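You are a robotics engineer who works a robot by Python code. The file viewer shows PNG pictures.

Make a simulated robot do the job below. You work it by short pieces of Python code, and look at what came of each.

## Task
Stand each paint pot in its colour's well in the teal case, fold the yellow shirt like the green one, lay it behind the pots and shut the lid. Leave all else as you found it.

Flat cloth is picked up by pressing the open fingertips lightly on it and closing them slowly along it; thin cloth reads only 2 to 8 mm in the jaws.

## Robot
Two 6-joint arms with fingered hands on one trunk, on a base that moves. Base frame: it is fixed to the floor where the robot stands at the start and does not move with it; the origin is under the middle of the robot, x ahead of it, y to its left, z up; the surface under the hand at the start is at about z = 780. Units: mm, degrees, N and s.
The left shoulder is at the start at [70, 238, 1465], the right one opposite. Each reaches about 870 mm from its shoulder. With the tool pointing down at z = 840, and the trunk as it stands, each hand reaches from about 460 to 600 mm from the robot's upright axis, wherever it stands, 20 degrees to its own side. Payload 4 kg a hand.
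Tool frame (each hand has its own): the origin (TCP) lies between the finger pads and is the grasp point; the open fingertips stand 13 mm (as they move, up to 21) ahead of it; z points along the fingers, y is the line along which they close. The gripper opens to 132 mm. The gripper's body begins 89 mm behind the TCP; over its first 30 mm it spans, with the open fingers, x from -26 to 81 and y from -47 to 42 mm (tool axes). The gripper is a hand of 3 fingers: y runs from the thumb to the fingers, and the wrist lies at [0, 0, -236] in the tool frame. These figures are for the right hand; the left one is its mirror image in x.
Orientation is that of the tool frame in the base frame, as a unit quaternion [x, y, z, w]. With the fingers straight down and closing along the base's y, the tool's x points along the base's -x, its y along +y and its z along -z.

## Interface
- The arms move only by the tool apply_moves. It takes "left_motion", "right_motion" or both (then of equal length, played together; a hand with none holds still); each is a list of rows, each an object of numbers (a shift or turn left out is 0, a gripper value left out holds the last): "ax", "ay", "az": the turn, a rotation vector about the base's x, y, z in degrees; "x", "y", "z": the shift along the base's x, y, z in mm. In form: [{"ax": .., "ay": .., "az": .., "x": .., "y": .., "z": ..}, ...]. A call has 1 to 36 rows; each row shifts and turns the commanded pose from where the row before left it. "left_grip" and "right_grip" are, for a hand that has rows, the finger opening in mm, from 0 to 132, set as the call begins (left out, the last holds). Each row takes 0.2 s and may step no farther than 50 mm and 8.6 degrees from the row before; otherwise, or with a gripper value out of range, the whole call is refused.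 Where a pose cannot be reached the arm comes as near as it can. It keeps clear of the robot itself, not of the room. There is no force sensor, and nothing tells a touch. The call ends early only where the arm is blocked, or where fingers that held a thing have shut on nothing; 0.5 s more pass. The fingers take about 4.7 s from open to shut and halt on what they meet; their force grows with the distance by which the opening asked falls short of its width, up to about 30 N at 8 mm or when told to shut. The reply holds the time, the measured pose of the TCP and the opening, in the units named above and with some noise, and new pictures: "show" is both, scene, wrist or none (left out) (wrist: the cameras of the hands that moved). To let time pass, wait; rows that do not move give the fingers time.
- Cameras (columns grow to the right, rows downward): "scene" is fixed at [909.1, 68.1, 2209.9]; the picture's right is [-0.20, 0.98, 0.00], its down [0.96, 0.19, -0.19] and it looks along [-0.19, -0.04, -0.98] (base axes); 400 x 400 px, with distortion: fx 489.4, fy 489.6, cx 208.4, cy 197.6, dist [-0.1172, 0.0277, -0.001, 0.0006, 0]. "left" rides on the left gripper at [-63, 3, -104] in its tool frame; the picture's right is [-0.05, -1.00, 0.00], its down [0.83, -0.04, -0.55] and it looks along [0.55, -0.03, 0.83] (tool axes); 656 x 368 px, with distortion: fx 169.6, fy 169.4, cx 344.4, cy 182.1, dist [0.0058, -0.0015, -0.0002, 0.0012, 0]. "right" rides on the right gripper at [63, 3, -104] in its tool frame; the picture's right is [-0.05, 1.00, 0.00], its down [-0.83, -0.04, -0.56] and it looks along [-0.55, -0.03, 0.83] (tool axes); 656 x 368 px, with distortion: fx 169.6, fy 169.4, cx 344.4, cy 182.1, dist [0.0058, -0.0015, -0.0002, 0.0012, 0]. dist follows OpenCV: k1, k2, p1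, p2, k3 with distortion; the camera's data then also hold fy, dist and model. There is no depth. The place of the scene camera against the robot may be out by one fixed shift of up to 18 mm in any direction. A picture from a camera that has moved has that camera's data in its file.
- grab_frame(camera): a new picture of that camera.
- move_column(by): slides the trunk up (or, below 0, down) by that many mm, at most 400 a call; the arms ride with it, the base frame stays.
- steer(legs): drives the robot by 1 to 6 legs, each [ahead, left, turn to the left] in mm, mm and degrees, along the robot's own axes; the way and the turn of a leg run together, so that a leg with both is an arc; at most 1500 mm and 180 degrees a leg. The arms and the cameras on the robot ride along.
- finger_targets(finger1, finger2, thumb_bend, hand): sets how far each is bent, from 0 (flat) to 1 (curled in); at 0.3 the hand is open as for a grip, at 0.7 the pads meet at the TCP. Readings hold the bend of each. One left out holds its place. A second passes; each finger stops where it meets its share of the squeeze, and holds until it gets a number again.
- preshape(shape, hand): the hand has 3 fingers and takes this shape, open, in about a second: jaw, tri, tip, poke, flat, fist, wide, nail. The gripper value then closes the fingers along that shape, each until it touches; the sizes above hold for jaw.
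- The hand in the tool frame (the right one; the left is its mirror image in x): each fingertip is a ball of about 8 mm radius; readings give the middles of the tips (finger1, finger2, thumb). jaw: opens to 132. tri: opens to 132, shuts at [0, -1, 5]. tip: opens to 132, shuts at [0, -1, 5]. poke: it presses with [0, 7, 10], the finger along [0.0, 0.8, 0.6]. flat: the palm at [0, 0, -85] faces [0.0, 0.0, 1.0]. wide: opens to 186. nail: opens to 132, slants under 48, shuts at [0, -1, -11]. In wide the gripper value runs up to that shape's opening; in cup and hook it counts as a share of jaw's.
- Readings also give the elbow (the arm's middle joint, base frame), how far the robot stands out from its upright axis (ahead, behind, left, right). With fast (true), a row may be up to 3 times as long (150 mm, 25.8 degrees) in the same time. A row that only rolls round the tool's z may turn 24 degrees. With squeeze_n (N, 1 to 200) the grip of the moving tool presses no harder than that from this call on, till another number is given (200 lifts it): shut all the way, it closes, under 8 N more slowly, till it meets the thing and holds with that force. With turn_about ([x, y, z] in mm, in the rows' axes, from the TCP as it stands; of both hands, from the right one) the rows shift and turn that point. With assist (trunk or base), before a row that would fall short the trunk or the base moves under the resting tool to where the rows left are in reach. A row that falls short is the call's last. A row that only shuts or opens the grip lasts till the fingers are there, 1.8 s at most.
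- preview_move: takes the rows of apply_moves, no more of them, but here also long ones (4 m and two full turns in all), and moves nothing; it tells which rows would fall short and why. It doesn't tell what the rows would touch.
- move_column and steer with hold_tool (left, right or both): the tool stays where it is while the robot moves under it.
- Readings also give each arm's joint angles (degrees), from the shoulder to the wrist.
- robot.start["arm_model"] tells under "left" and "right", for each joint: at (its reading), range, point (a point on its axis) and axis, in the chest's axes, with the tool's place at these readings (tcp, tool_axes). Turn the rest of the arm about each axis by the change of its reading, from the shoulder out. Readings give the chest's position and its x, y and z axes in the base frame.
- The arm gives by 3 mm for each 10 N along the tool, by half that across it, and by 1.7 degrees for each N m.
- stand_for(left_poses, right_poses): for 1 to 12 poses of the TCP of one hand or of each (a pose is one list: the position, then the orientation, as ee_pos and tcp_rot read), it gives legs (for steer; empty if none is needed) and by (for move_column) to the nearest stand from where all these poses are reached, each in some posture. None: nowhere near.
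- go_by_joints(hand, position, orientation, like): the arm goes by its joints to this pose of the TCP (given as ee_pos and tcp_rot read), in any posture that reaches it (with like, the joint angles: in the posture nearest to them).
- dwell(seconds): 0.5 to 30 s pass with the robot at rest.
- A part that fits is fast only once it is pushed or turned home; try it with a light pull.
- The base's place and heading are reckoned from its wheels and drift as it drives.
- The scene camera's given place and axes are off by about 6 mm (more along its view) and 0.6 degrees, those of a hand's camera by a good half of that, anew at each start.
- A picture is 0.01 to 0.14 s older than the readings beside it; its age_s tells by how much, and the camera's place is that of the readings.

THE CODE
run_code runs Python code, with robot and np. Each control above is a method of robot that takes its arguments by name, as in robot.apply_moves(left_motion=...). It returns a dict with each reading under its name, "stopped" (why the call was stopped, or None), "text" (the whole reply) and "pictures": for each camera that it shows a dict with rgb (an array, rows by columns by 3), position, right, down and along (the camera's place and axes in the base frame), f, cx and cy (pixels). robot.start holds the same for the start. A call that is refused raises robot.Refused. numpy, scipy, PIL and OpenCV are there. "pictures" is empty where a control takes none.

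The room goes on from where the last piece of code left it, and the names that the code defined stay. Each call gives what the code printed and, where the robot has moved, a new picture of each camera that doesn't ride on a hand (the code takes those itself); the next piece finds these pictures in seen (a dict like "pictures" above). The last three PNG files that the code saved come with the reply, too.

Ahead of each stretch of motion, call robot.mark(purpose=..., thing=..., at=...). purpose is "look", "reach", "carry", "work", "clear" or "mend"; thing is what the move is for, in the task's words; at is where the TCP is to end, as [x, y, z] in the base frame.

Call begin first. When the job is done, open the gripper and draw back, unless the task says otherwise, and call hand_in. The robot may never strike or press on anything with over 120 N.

Request:
begin()

```text
The code runs in /workdir/runs/start0.
time: 0.0
left_ee_pos: [588.1, 198.1, 1099.4]
left_tcp_rot: [0.004, 1.0, 0.001, -0.001]
left_width: 131.9
left_shape: jaw
left_bend: [0.3, 0.3, 0.3]
left_fingertips: [[-11.8, 74.2, 5.5], [13.0, 73.8, 5.7], [-0.1, -75.2, 3.5]]
left_joint angles: [37.3, -5.6, 0.0, 78.0, -5.0, -115.3, 90.7]
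left_elbow: [287.0, 207.0, 1230.0]
right_ee_pos: [446.6, -194.9, 986.3]
right_tcp_rot: [0.0, 1.0, 0.0, -0.001]
right_width: 131.9
right_shape: jaw
right_bend: [0.3, 0.3, 0.3]
right_fingertips: [[11.7, 73.8, 5.3], [-12.2, 73.6, 4.7], [0.2, -74.8, 3.9]]
right_joint angles: [6.4, -8.7, 0.0, 102.0, -9.1, -108.1, -91.9]
right_elbow: [135.0, -189.0, 1154.0]
trunk travel left (down, up): [-911.0, 29.0]
robot x, y, heading: [0.2, -0.8, 0.1]
stands out: [680.0, 240.0, 300.0, 300.0]
chest position: [3.9, 0.1, 1464.9]
chest axes: [[1.0, 0.0, -0.0027], [0.0, 1.0, -0.0001], [0.0027, 0.0001, 1.0]]
at 0 s; pictures: scene
```

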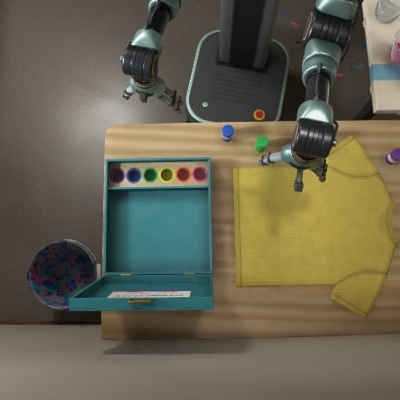

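```python
import numpy as np, cv2, json
from PIL import Image
print(robot.start.keys())
print(json.dumps(robot.start['arm_model'],default=str)[:4000])
print(robot.start['text'])
P={}
for c in ['scene','left','right']:
    r=robot.grab_frame(camera=c)
    print(r['text'])
    p=r['pictures'][c]; P[c]=p
    print({k:v for k,v in p.items() if k!='rgb'})
    im=Image.fromarray(p['rgb'])
    s=3 if c=='scene' else 2
    im.resize((im.width*s,im.height*s),Image.LANCZOS).save(c+'.png')
```

```text
dict_keys(['stopped', 'text', 'time', 'left_ee_pos', 'left_tcp_rot', 'left_width', 'left_shape', 'left_bend', 'left_fingertips', 'left_joint angles', 'left_elbow', 'right_ee_pos', 'right_tcp_rot', 'right_width', 'right_shape', 'right_bend', 'right_fingertips', 'right_joint angles', 'right_elbow', 'trunk travel left (down, up)', 'robot x, y, heading', 'stands out', 'chest position', 'chest axes', 'pictures', 'arm_model'])
{"left": {"at": [37.31, -5.55, 0.0, 77.97, -5.04, -115.26, 90.71], "range": [[-66.0, 170.0], [-23.0, 147.0], [0.0, 0.0], [2.0, 144.0], [-164.0, 164.0], [-115.0, 115.0], [-172.0, 172.0]], "point": [[66.1, 167.8, 0.6], [66.1, 237.6, 0.6], [124.3, 228.3, -75.3], [283.9, 206.6, -234.4], [387.8, 201.7, -217.9], [581.4, 197.4, -125.6], [581.6, 197.5, -180.6]], "axis": [[0.0, -1.0, -0.0001], [0.7938, 0.0, 0.6082], [0.0, 0.0, 0.0], [-0.0588, -0.9953, 0.0767], [-0.9025, 0.0202, -0.4302], [-0.0211, -0.9998, -0.0027], [-0.0038, -0.0026, 1.0]], "slides": [false, false, false, false, false, false, false], "tcp": [582.3, 198.0, -361.9], "tool_axes": [[-1.0, 0.0087, -0.0038], [0.0087, 1.0, 0.0026], [0.0038, 0.0026, -1.0]]}, "right": {"at": [6.35, -8.66, 0.0, 102.02, -9.08, -108.14, -91.89], "range": [[-66.0, 170.0], [-23.0, 147.0], [0.0, 0.0], [2.0, 144.0], [-164.0, 164.0], [-115.0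, 115.0], [-172.0, 172.0]], "point": [[66.1, -167.9, 0.6], [66.1, -237.7, 0.6], [76.9, -223.3, -93.8], [131.7, -189.5, -310.9], [236.9, -188.2, -307.1], [440.4, -195.0, -239.4], [440.6, -195.0, -294.4]], "axis": [[0.0, -1.0, -0.0001], [-0.9936, 0.0, -0.1133], [0.0, 0.0, 0.0], [0.0171, -0.9886, -0.1496], [0.9485, -0.0314, 0.3153], [-0.0331, -0.9995, 0.0002], [0.0042, -0.0004, -1.0]], "slides": [false, false, false, false, false, false, false], "tcp": [441.4, -195.0, -475.8], "tool_axes": [[-1.0, 0.0001, -0.0042], [0.0001, 1.0, -0.0004], [0.0042, -0.0004, -1.0]]}}
time: 0.0
left_ee_pos: [588.1, 198.1, 1099.4]
left_tcp_rot: [0.004, 1.0, 0.001, -0.001]
left_width: 131.9
left_shape: jaw
left_bend: [0.3, 0.3, 0.3]
left_fingertips: [[-11.8, 74.2, 5.5], [13.0, 73.8, 5.7], [-0.1, -75.2, 3.5]]
left_joint angles: [37.3, -5.6, 0.0, 78.0, -5.0, -115.3, 90.7]
left_elbow: [287.0, 207.0, 1230.0]
right_ee_pos: [446.6, -194.9, 986.3]
right_tcp_rot: [0.0, 1.0, 0.0, -0.001]
right_width: 131.9
right_shape: jaw
right_bend: [0.3, 0.3, 0.3]
right_fingertips: [[11.7, 73.8, 5.3], [-12.2, 73.6, 4.7], [0.2, -74.8, 3.9]]
right_joint angles: [6.4, -8.7, 0.0, 102.0, -9.1, -108.1, -91.9]
right_elbow: [135.0, -189.0, 1154.0]
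trunk travel left (down, up): [-911.0, 29.0]
robot x, y, heading: [0.2, -0.8, 0.1]
stands out: [680.0, 240.0, 300.0, 300.0]
chest position: [3.9, 0.1, 1464.9]
chest axes: [[1.0, 0.0, -0.0027], [0.0, 1.0, -0.0001], [0.0027, 0.0001, 1.0]]
taken
{'position': array([ 909.1,   68.1, 2209.9]), 'right': array([-0.1954,  0.9807,  0.    ]), 'down': array([ 0.9626,  0.1918, -0.1912]), 'along': array([-0.1875, -0.0374, -0.9816]), 'f': 489.4, 'cx': 208.4, 'cy': 197.6, 'fy': 489.6, 'dist': array([-0.1172,  0.0277, -0.001 ,  0.0006,  0.    ]), 'model': 'radial', 'age_s': 0.064}
taken
{'position': array([ 651. ,  200.1, 1202.4]), 'right': array([ 0.044 , -0.9991, -0.0026]), 'down': array([-0.8294, -0.038 ,  0.5573]), 'along': array([-0.5569, -0.0224, -0.8303]), 'f': 169.6, 'cx': 344.4, 'cy': 182.1, 'fy': 169.4, 'dist': array([ 0.0058, -0.0015, -0.0002,  0.0012,  0.    ]), 'model': 'radial', 'age_s': 0.031}
taken
{'position': array([ 382.5, -191.2, 1090. ]), 'right': array([ 5.130e-02,  9.986e-01, -5.000e-04]), 'down': array([ 0.8318, -0.0424,  0.5533]), 'along': array([ 0.5526, -0.0289, -0.833 ]), 'f': 169.6, 'cx': 344.4, 'cy': 182.1, 'fy': 169.4, 'dist': array([ 0.0058, -0.0015, -0.0002,  0.0012,  0.    ]), 'model': 'radial', 'age_s': 0.031}
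at 0 s; pictures: scene.png, left.png, right.png
```

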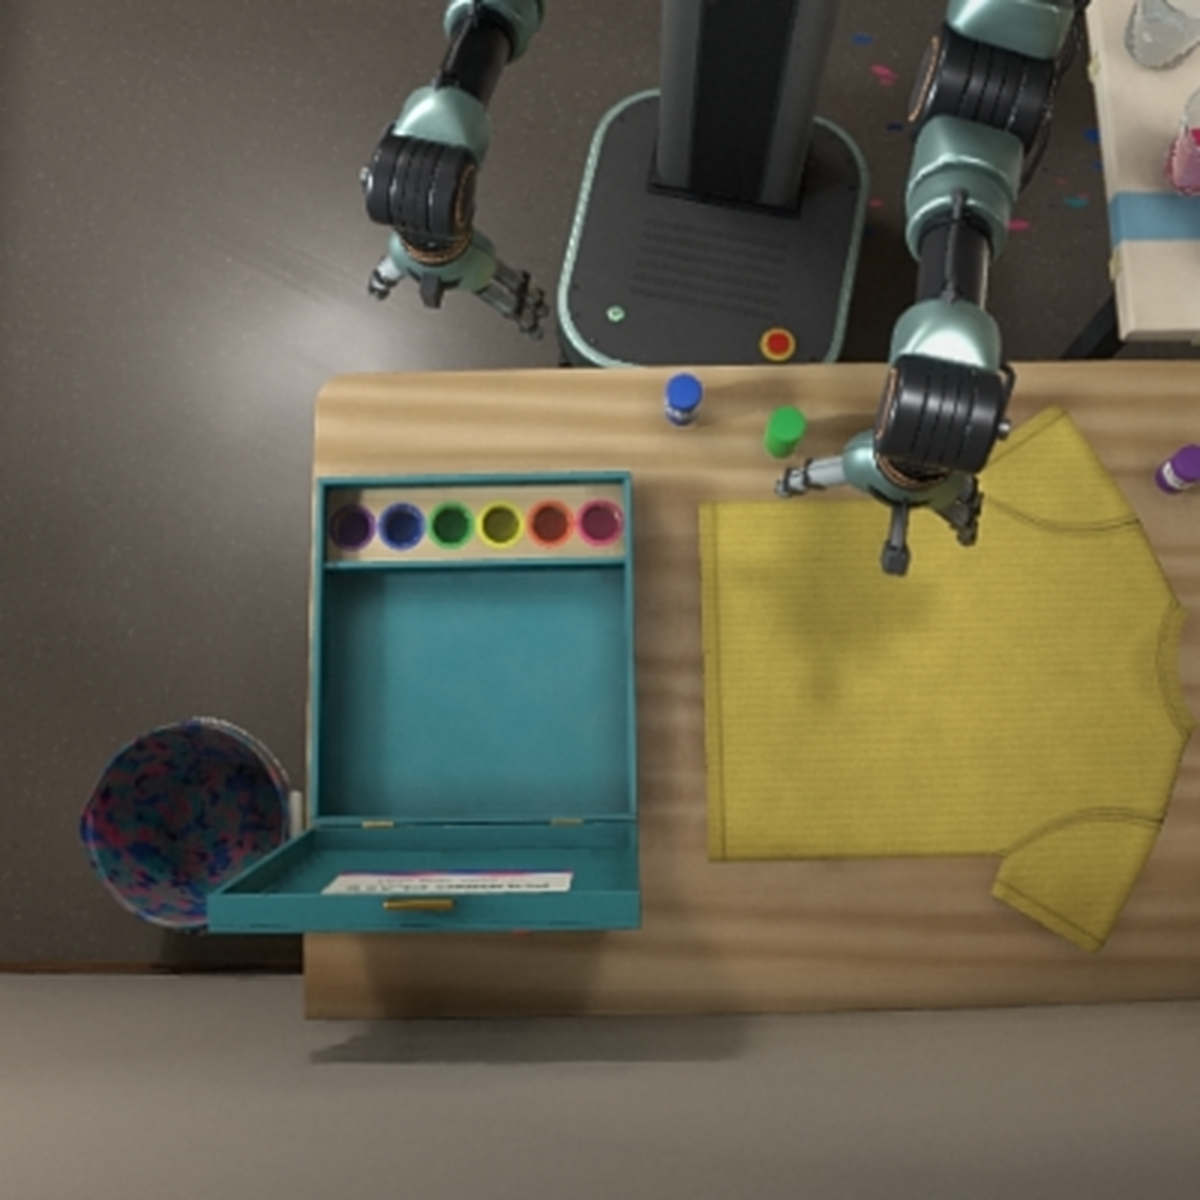

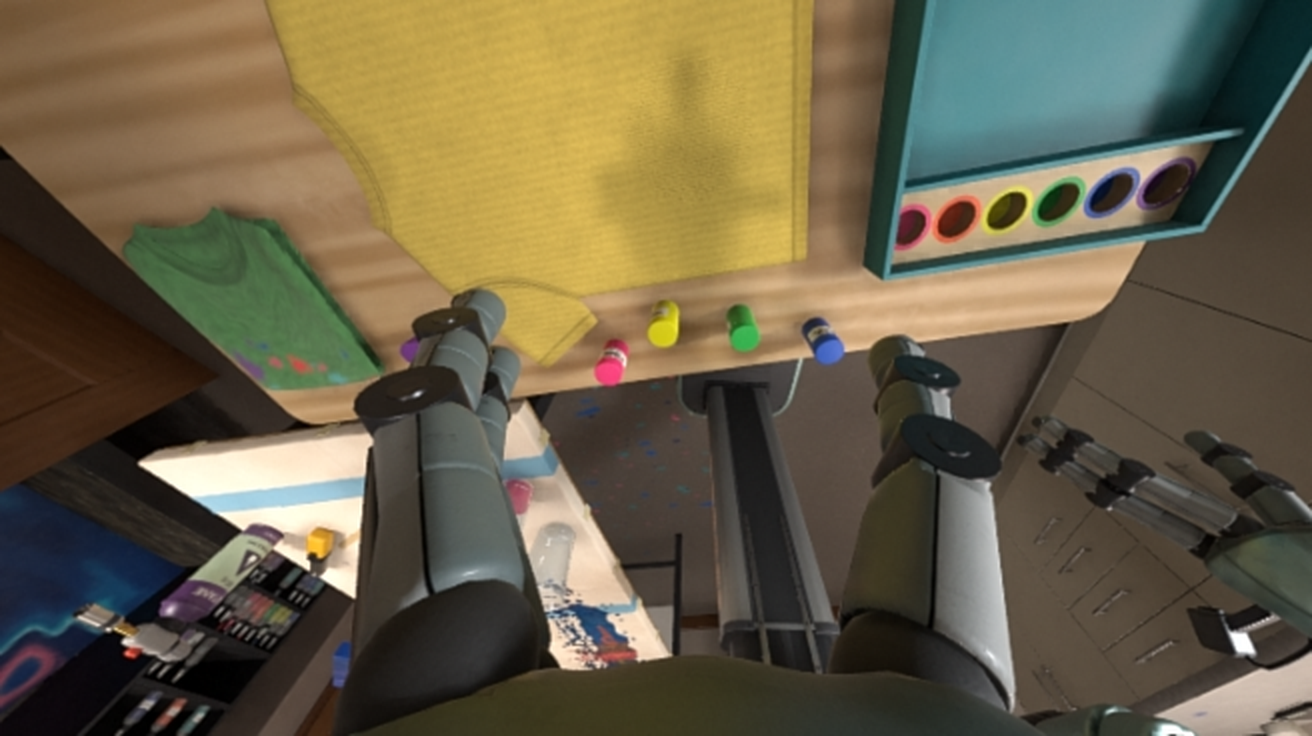

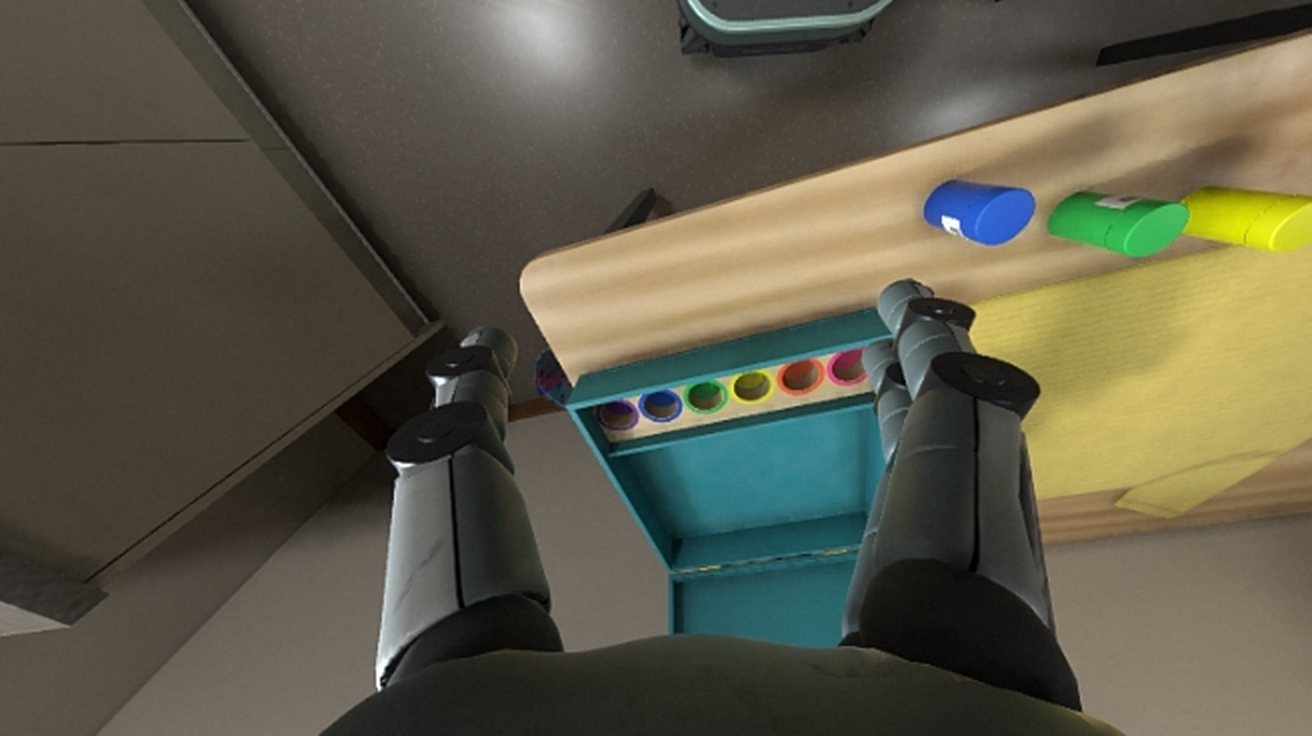

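```python
from scipy.spatial.transform import Rotation as Rot
def Kof(p): return np.array([[p['f'],0,p['cx']],[0,p.get('fy',p['f']),p['cy']],[0,0,1.]])
def Rof(p): return np.array([p['right'],p['down'],p['along']]).T
def ray(p,u,v):
    x=cv2.undistortPointsIter(np.array([[[u,v]]],float),Kof(p),np.array(p['dist'],float),None,None,(3,50,1e-9))[0,0]
    d=Rof(p)@np.array([x[0],x[1],1.]); return d/np.linalg.norm(d)
def bp(p,u,v,z=780):
    d=ray(p,u,v); o=np.array(p['position']); return o+d*(z-o[2])/d[2]
def proj(p,X):
    X=np.atleast_2d(np.array(X,float)); Xc=(X-p['position'])@Rof(p)
    return cv2.projectPoints(Xc,np.zeros(3),np.zeros(3),Kof(p),np.array(p['dist'],float))[0][:,0]
def tri(obs):
    A=np.zeros((3,3));b=np.zeros(3)
    for p,u,v in obs:
        d=ray(p,u,v);M=np.eye(3)-np.outer(d,d);A+=M;b+=M@p['position']
    X=np.linalg.solve(A,b)
    return X,[np.round(proj(p,X)[0]-[u,v],1) for p,u,v in obs]
def crop(p,x0,y0,x1,y1,s,name,grid=10):
    im=cv2.resize(p['rgb'][y0:y1,x0:x1],None,fx=s,fy=s,interpolation=cv2.INTER_CUBIC).copy()
    if grid:
        for x in range((x0//grid+1)*grid,x1,grid):
            X=int((x-x0+.5)*s); cv2.line(im,(X,0),(X,8),(255,255,255),1); cv2.putText(im,str(x),(X-12,20),0,0.38,(255,255,255),1)
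        for y in range((y0//grid+1)*grid,y1,grid):
            Y=int((y-y0+.5)*s); cv2.line(im,(0,Y),(8,Y),(255,255,255),1); cv2.putText(im,str(y),(10,Y+4),0,0.38,(255,255,255),1)
    Image.fromarray(im).save(name)
def ortho(p,z,x0,x1,y0,y1,s=1.0,name=None,step=50):
    # top view: picture up = +x, picture left = +y
    xs=np.arange(x1,x0,-1/s); ys=np.arange(y1,y0,-1/s)
    Y,X=np.meshgrid(ys,xs); pts=np.c_[X.ravel(),Y.ravel(),np.full(X.size,z)]
    Xc=(pts-p['position'])@Rof(p)
    zz=np.where(Xc[:,2]>1,Xc[:,2],np.nan)
    a=Xc[:,0]/zz;b=Xc[:,1]/zz;r2=a*a+b*b;k1,k2,p1,p2,k3=p['dist']
    f=1+k1*r2+k2*r2*r2
    u=p['f']*(a*f+2*p1*a*b+p2*(r2+2*a*a))+p['cx'];v=p['fy']*(b*f+p1*(r2+2*b*b)+2*p2*a*b)+p['cy']
    u=np.where(r2<7,u,-9);v=np.where(r2<7,v,-9)
    im=cv2.remap(p['rgb'],np.nan_to_num(u,nan=-9).reshape(X.shape).astype('f4'),np.nan_to_num(v,nan=-9).reshape(X.shape).astype('f4'),cv2.INTER_CUBIC)
    if name:
        o=im.copy()
        for x in range(int(np.ceil(x0/step)*step),int(x1),step):
            r=int((x1-x)*s); cv2.line(o,(0,r),(o.shape[1],r),(255,255,255),1)
        for y in range(int(np.ceil(y0/step)*step),int(y1),step):
            c=int((y1-y)*s); cv2.line(o,(c,0),(c,o.shape[0]),(255,255,255),1)
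        o=cv2.addWeighted(o,.25,im,.75,0)
        for x in range(int(np.ceil(x0/step)*step),int(x1),step):
            r=int((x1-x)*s); cv2.putText(o,str(x),(2,r-2),0,0.4,(255,255,255),1)
        for y in range(int(np.ceil(y0/step)*step),int(y1),step):
            c=int((y1-y)*s); cv2.putText(o,str(y),(c+2,12),0,0.4,(255,255,255),1)
        Image.fromarray(o).save(name)
    return im
P0=P
ortho(P['scene'],780,250,1250,-500,750,1,'o1.png')
ortho(P['left'],780,100,1000,-500,1100,0.9,'o2.png')
crop(P['scene'],60,140,230,350,6,'c1.png')
```

```text
at 0 s; pictures: o1.png, o2.png, c1.png
```

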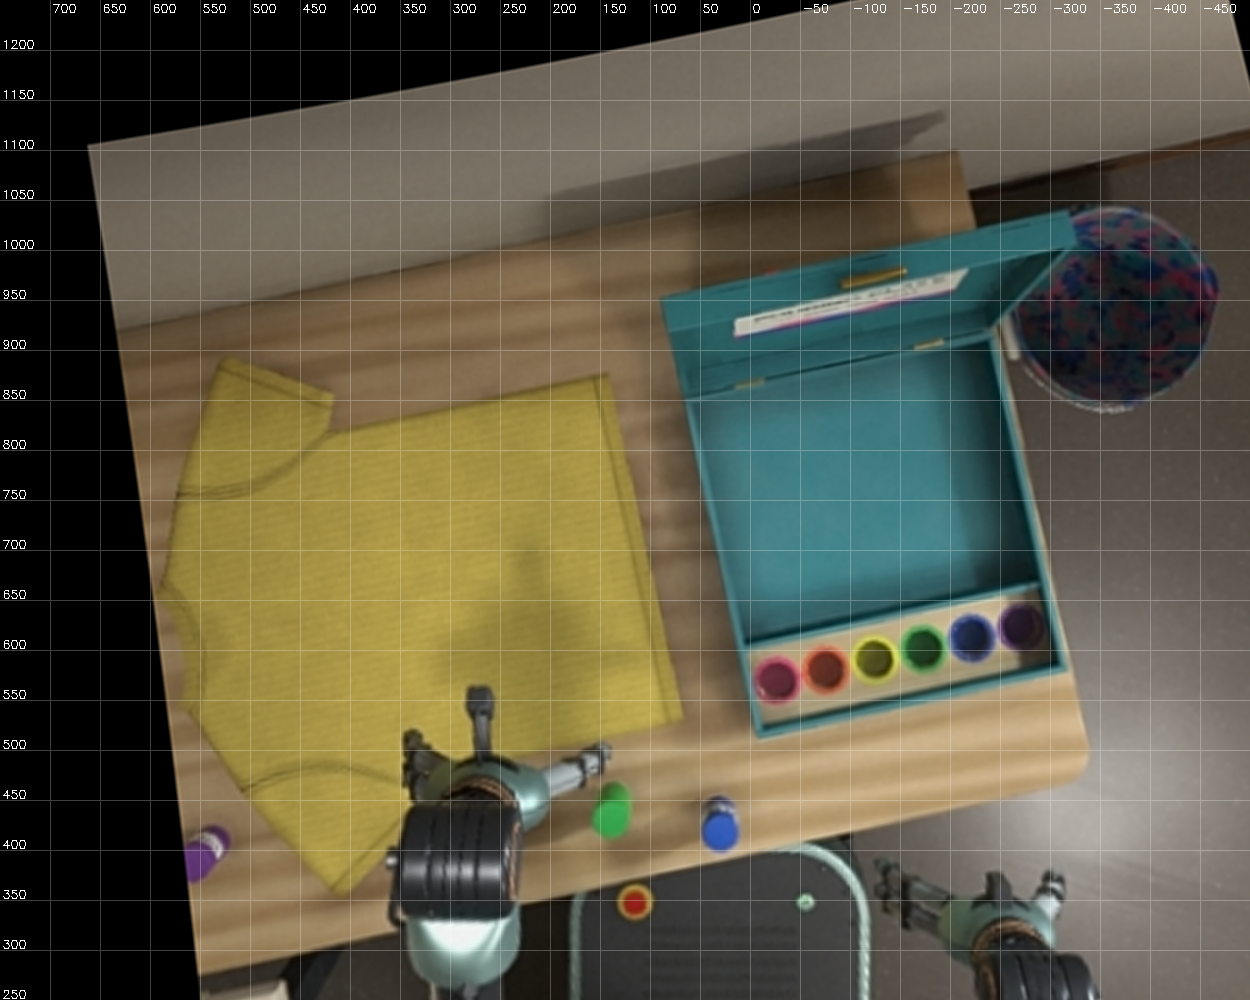

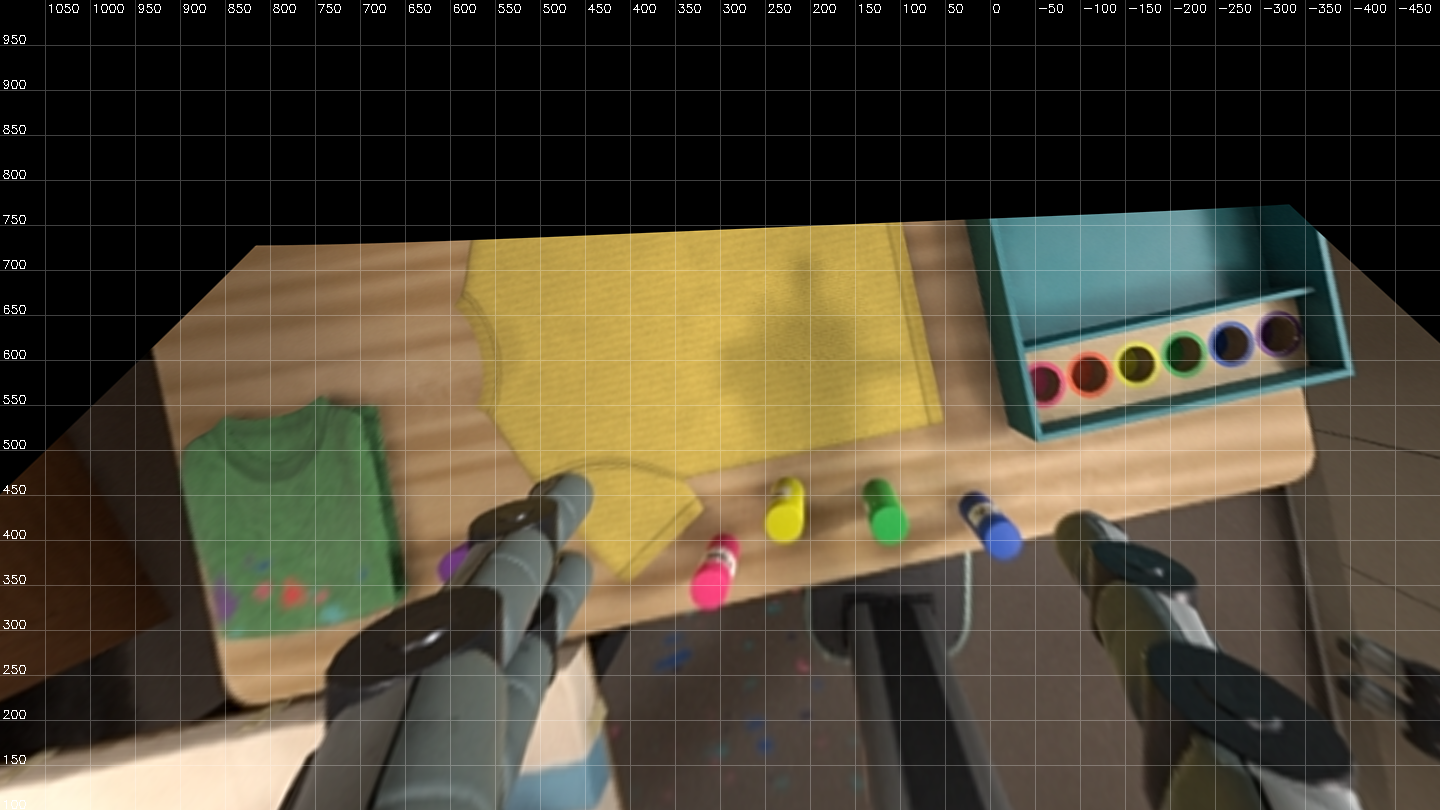

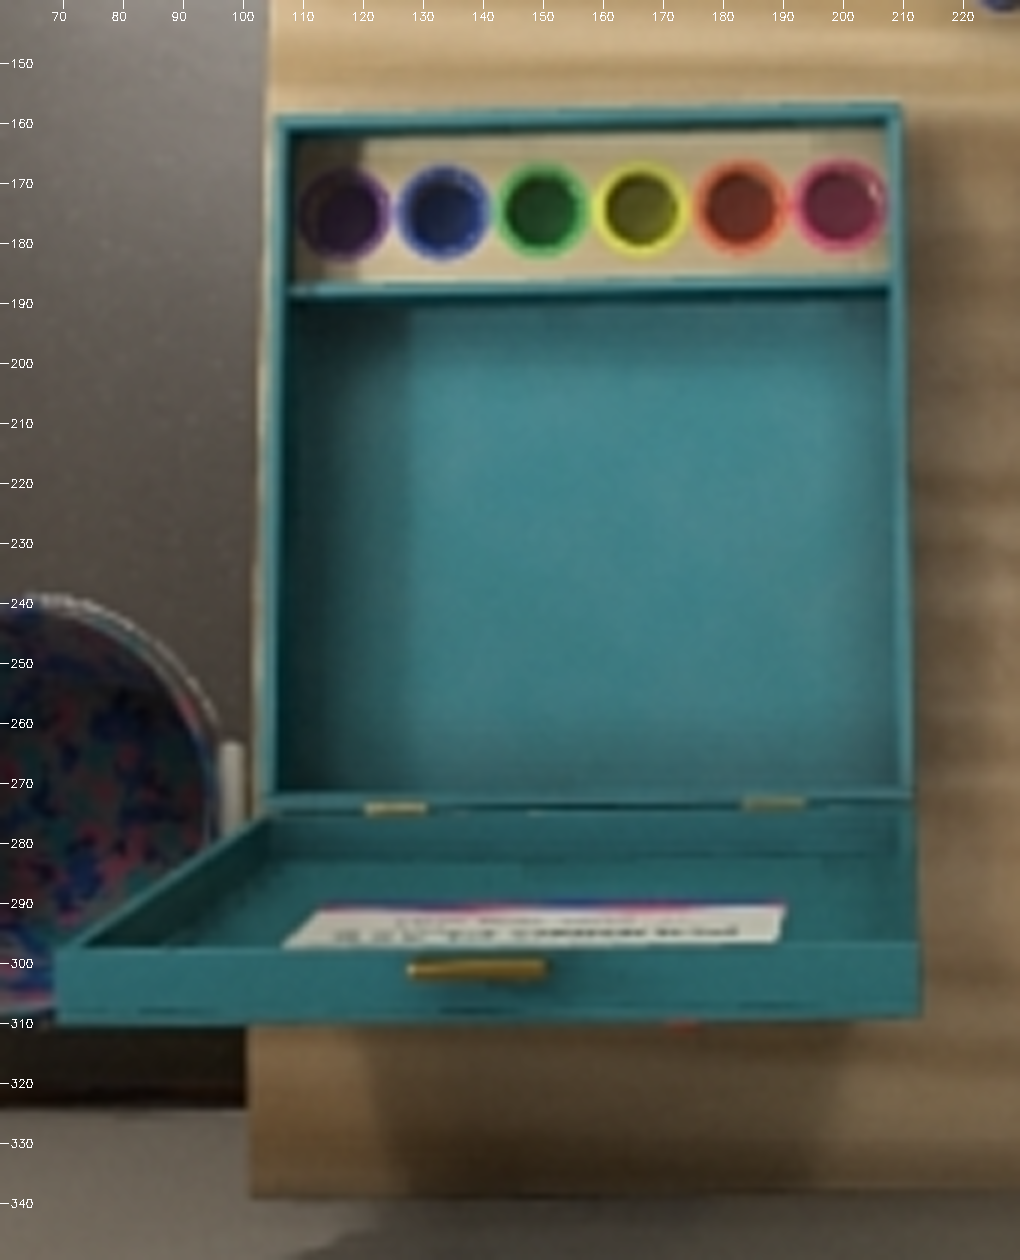

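```python
crop(P['left'],420,40,656,190,6,'c1.png')
crop(P['right'],260,130,470,330,6,'c2.png')
crop(P['left'],50,85,240,215,7,'c3.png')
```

```text
at 0 s; pictures: c1.png, c2.png, c3.png
```

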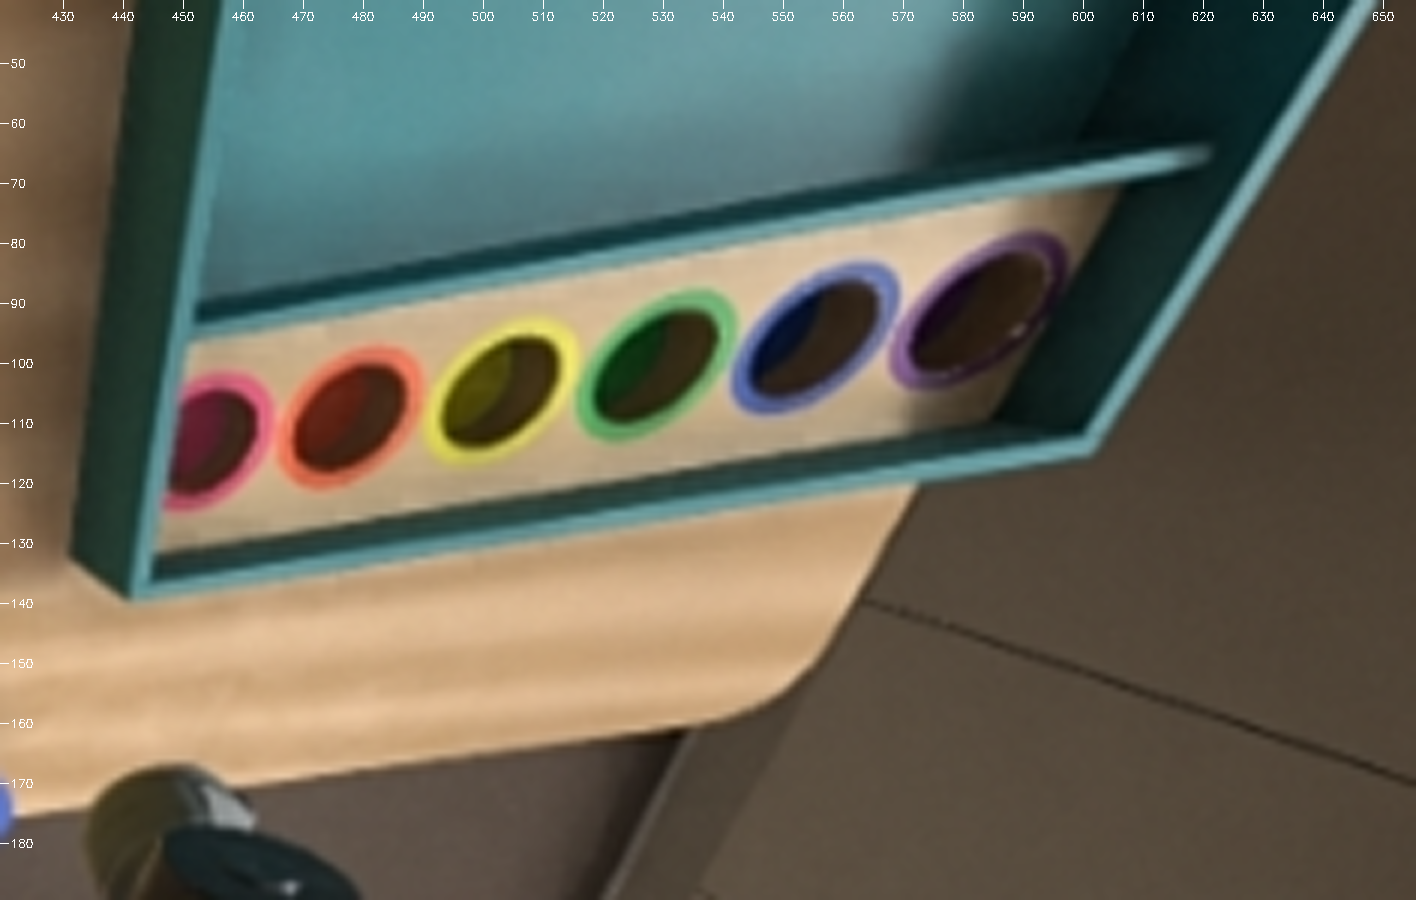

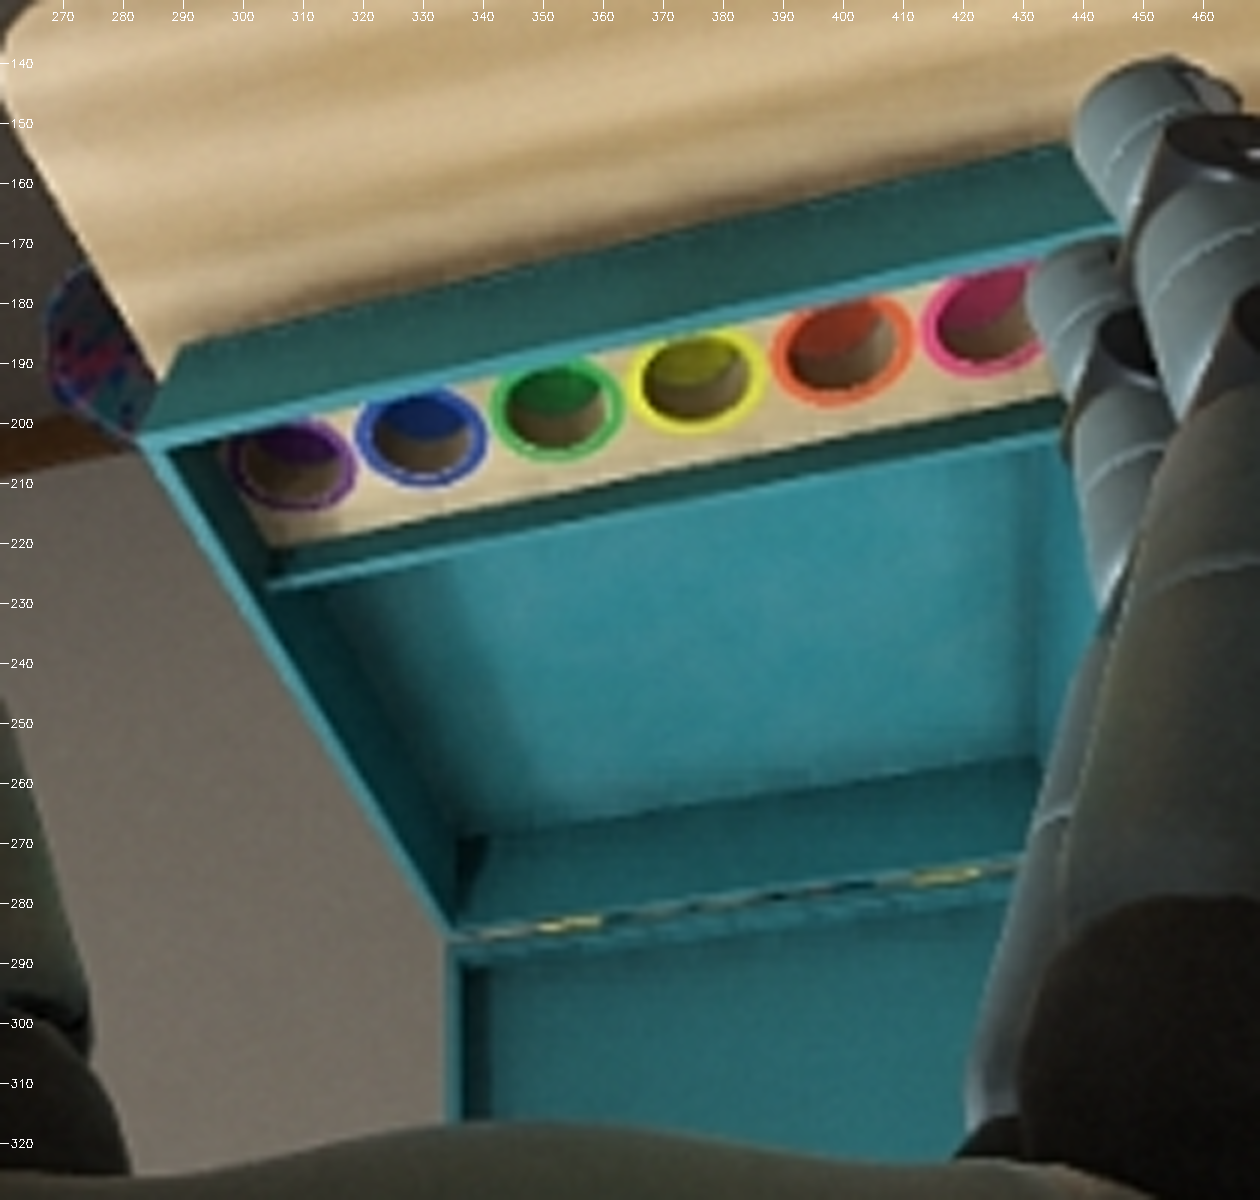

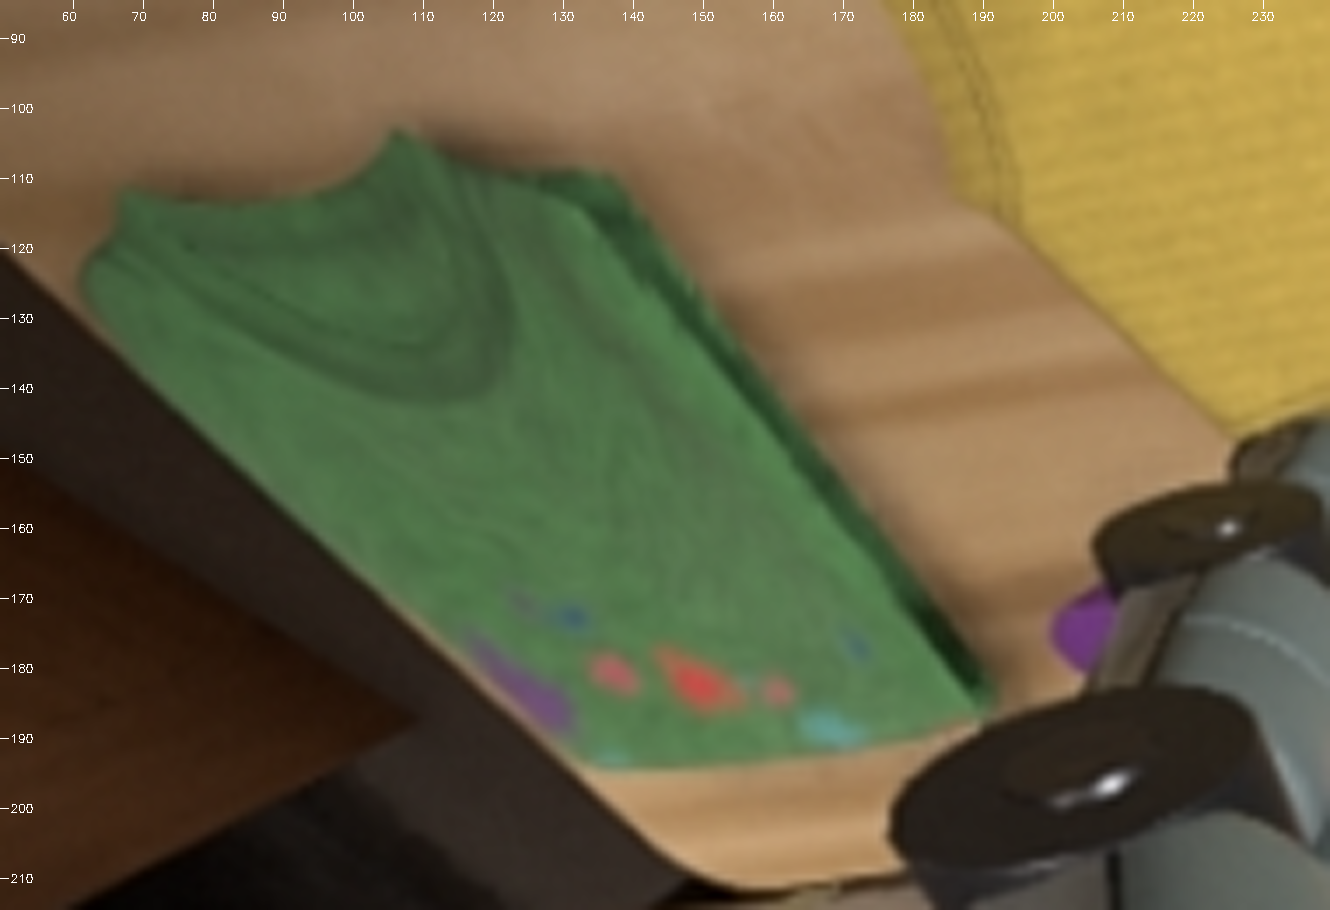

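```python
crop(P['left'],285,135,435,205,9,'c1.png')
crop(P['right'],450,75,656,140,7,'c2.png')
crop(P['scene'],210,110,400,190,7,'c3.png')
```

```text
at 0 s; pictures: c1.png, c2.png, c3.png
```

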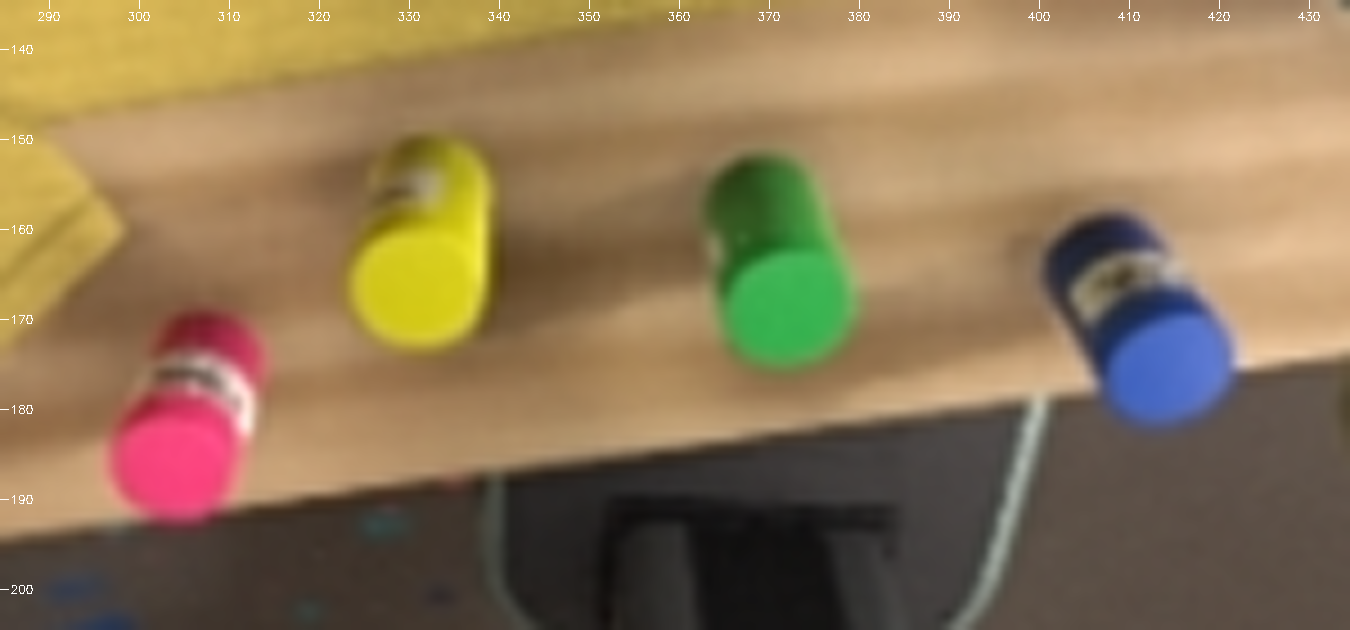

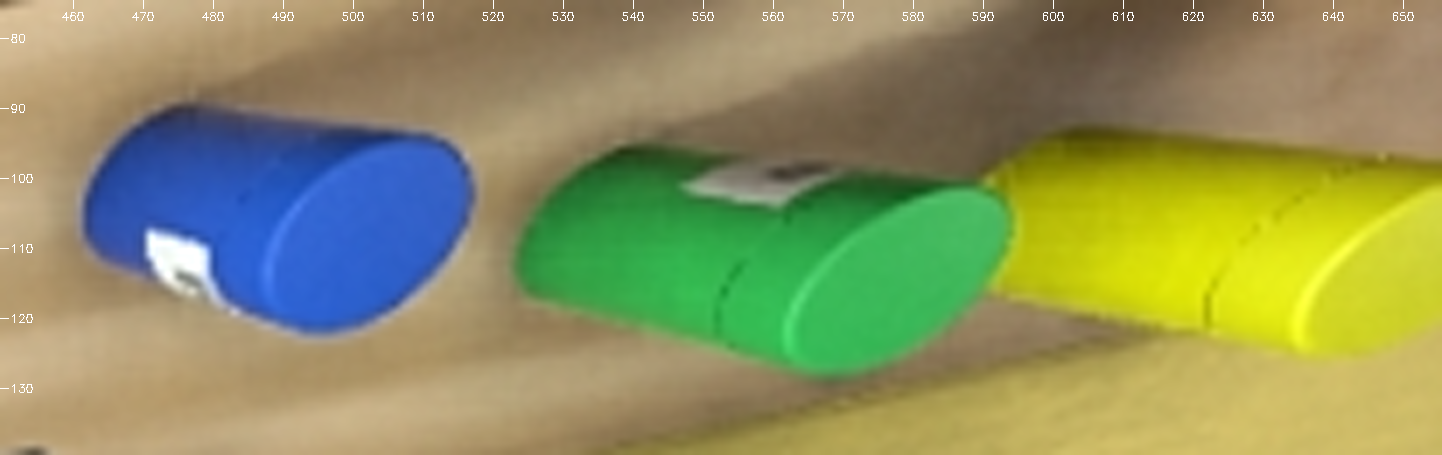

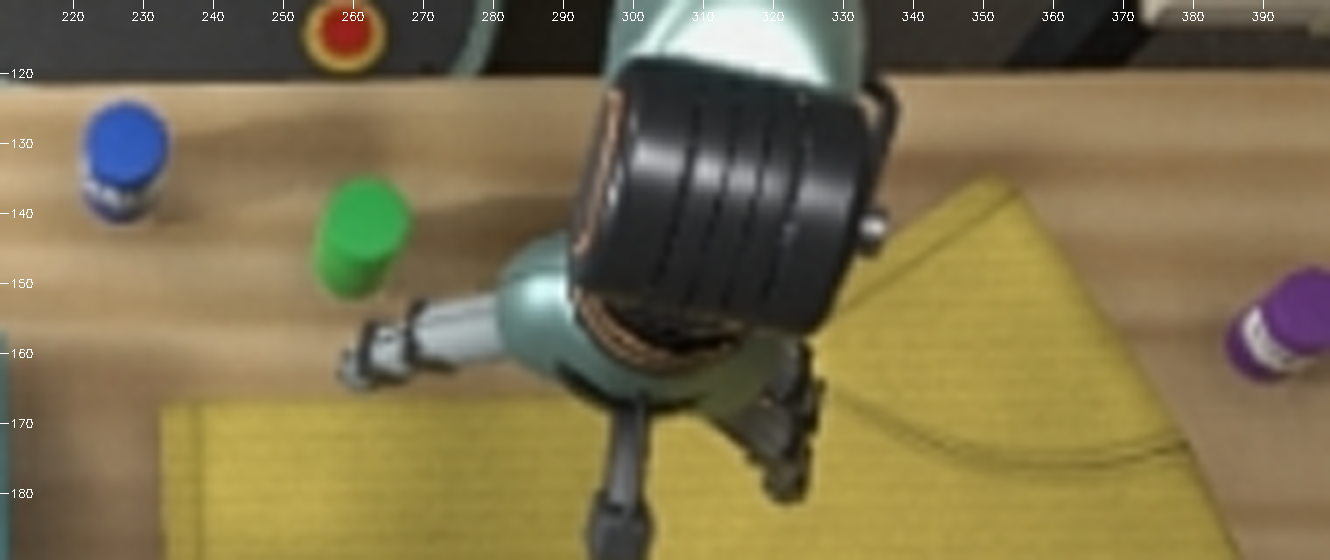

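```python
np.set_printoptions(precision=1,suppress=True,linewidth=160)
def px(x0,y0,s): return lambda X,Y:(x0+X/s-.5,y0+Y/s-.5)
L=px(420,40,6);Rr=px(260,130,6);S=px(60,140,6)
L2=px(285,135,9);R2=px(450,75,7);S2=px(210,110,7)
pl,pr,ps=P['left'],P['right'],P['scene']
obs={
'w_purple':(L(980,311),Rr(292,465),S(345,214)),
'w_blue':(L(815,338),Rr(421,437),S(443,213)),
'w_green':(L(657,366),Rr(557,409),S(542,211)),
'w_yellow':(L(501,392),Rr(696,380),S(641,209)),
'w_orange':(L(350,418),Rr(842,349),S(741,207)),
'c_fr':(L(1093,455),Rr(134,437),S(275,116)),
'c_div':(L(1212,153),Rr(268,585),S(290,291)),
'blue':(L2(1167,367),R2(369,236),S2(127,143)),
'green':(L2(789,307),R2(899,279),S2(368,218)),
}
for k,(a,b,c) in obs.items():
    X,e=tri([(pl,*a),(pr,*b)]); X3,e3=tri([(pl,*a),(pr,*b),(ps,*c)])
    print(k,X,e,'| scene at that z',bp(ps,*c,X[2])-X)
print('shirt hem corner',tri([(pl,403.2,130.3),(ps,232.6,167.5)]),bp(pl,403.2,130.3),bp(ps,232.6,167.5))
print('hinges',tri([(pr,*Rr(569,924)),(ps,*S(396,808))]),tri([(pr,*Rr(947,877)),(ps,*S(775,803))]))
print('front left top',tri([(pl,*L(132,602)),(ps,*S(901,103))]), 'bottom',bp(pl,*L(71,559)), 'bottom FR',bp(pr,*Rr(180,345)),bp(pr,*Rr(1055,143)))
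```

```text
w_purple [ 631.4 -284.5  808.6] [array([-0.3,  0.1]), array([-0.1,  0.1])] | scene at that z [-3.4 21.   0. ]
w_blue [ 621.  -235.8  808. ] [array([-0.2,  0.1]), array([-0.1,  0.1])] | scene at that z [-3.  19.7 -0. ]
w_green [ 610.1 -186.5  808.8] [array([-0.4,  0.2]), array([-0.2,  0.2])] | scene at that z [-2.4 18.4  0. ]
w_yellow [ 599.7 -138.   808.4] [array([-0.2,  0.1]), array([-0.1,  0.1])] | scene at that z [-2.6 17.4 -0. ]
w_orange [589.1 -89.2 808.3] [array([-0.2,  0.1]), array([-0.1,  0.1])] | scene at that z [-2.5 16.6 -0. ]
c_fr [ 592.6 -324.9  835.8] [array([-0.2,  0.1]), array([-0.1,  0.1])] | scene at that z [-0.2 22.6  0. ]
c_div [ 676.3 -298.4  825.7] [array([-0.6,  0.2]), array([-0.1,  0.2])] | scene at that z [-2.3 21.4 -0. ]
blue [437.9  18.6 842.7] [array([-0. ,  0.1]), array([-0.2,  0.1])] | scene at that z [ 1.  13.2  0. ]
green [451.7 125.1 842.7] [array([-0.1,  0.2]), array([-0.5,  0.3])] | scene at that z [-0.4 11.5  0. ]
shirt hem corner (array([543.6,  67.2, 828.7]), [array([ 0. , -0.2]), array([ 0. , -0.1])]) [529.2  49.8 780. ] [531.1  67.1 780. ]
hinges (array([ 906.5, -179.1,  837.7]), [array([ 3.4, -0.9]), array([-3.7, -0.5])]) (array([871.3,  -4.3, 837.9]), [array([ 3.1, -0.8]), array([-3.1,  0.5])])
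front left top (array([536.2,  -3. , 864.3]), [array([-0.2,  0.6]), array([-0.1,  0.4])]) bottom [526.4 -21.6 780. ] bottom FR [ 595.1 -325.4  780. ] [529.4 -20.1 780. ]
at 0 s; pictures: none, as the robot has not moved
```

```python
from scipy.optimize import least_squares
pts=[];uv=[]
for k,(a,b,c) in obs.items():
    X,e=tri([(pl,*a),(pr,*b)]); pts.append(X);uv.append(c)
crop(pl,120,0,420,200,4,'c1.png',20)
crop(ps,220,120,400,330,5,'c2.png')
crop(pr,470,110,656,290,6,'c3.png')
```

```text
at 0 s; pictures: c1.png, c2.png, c3.png
```

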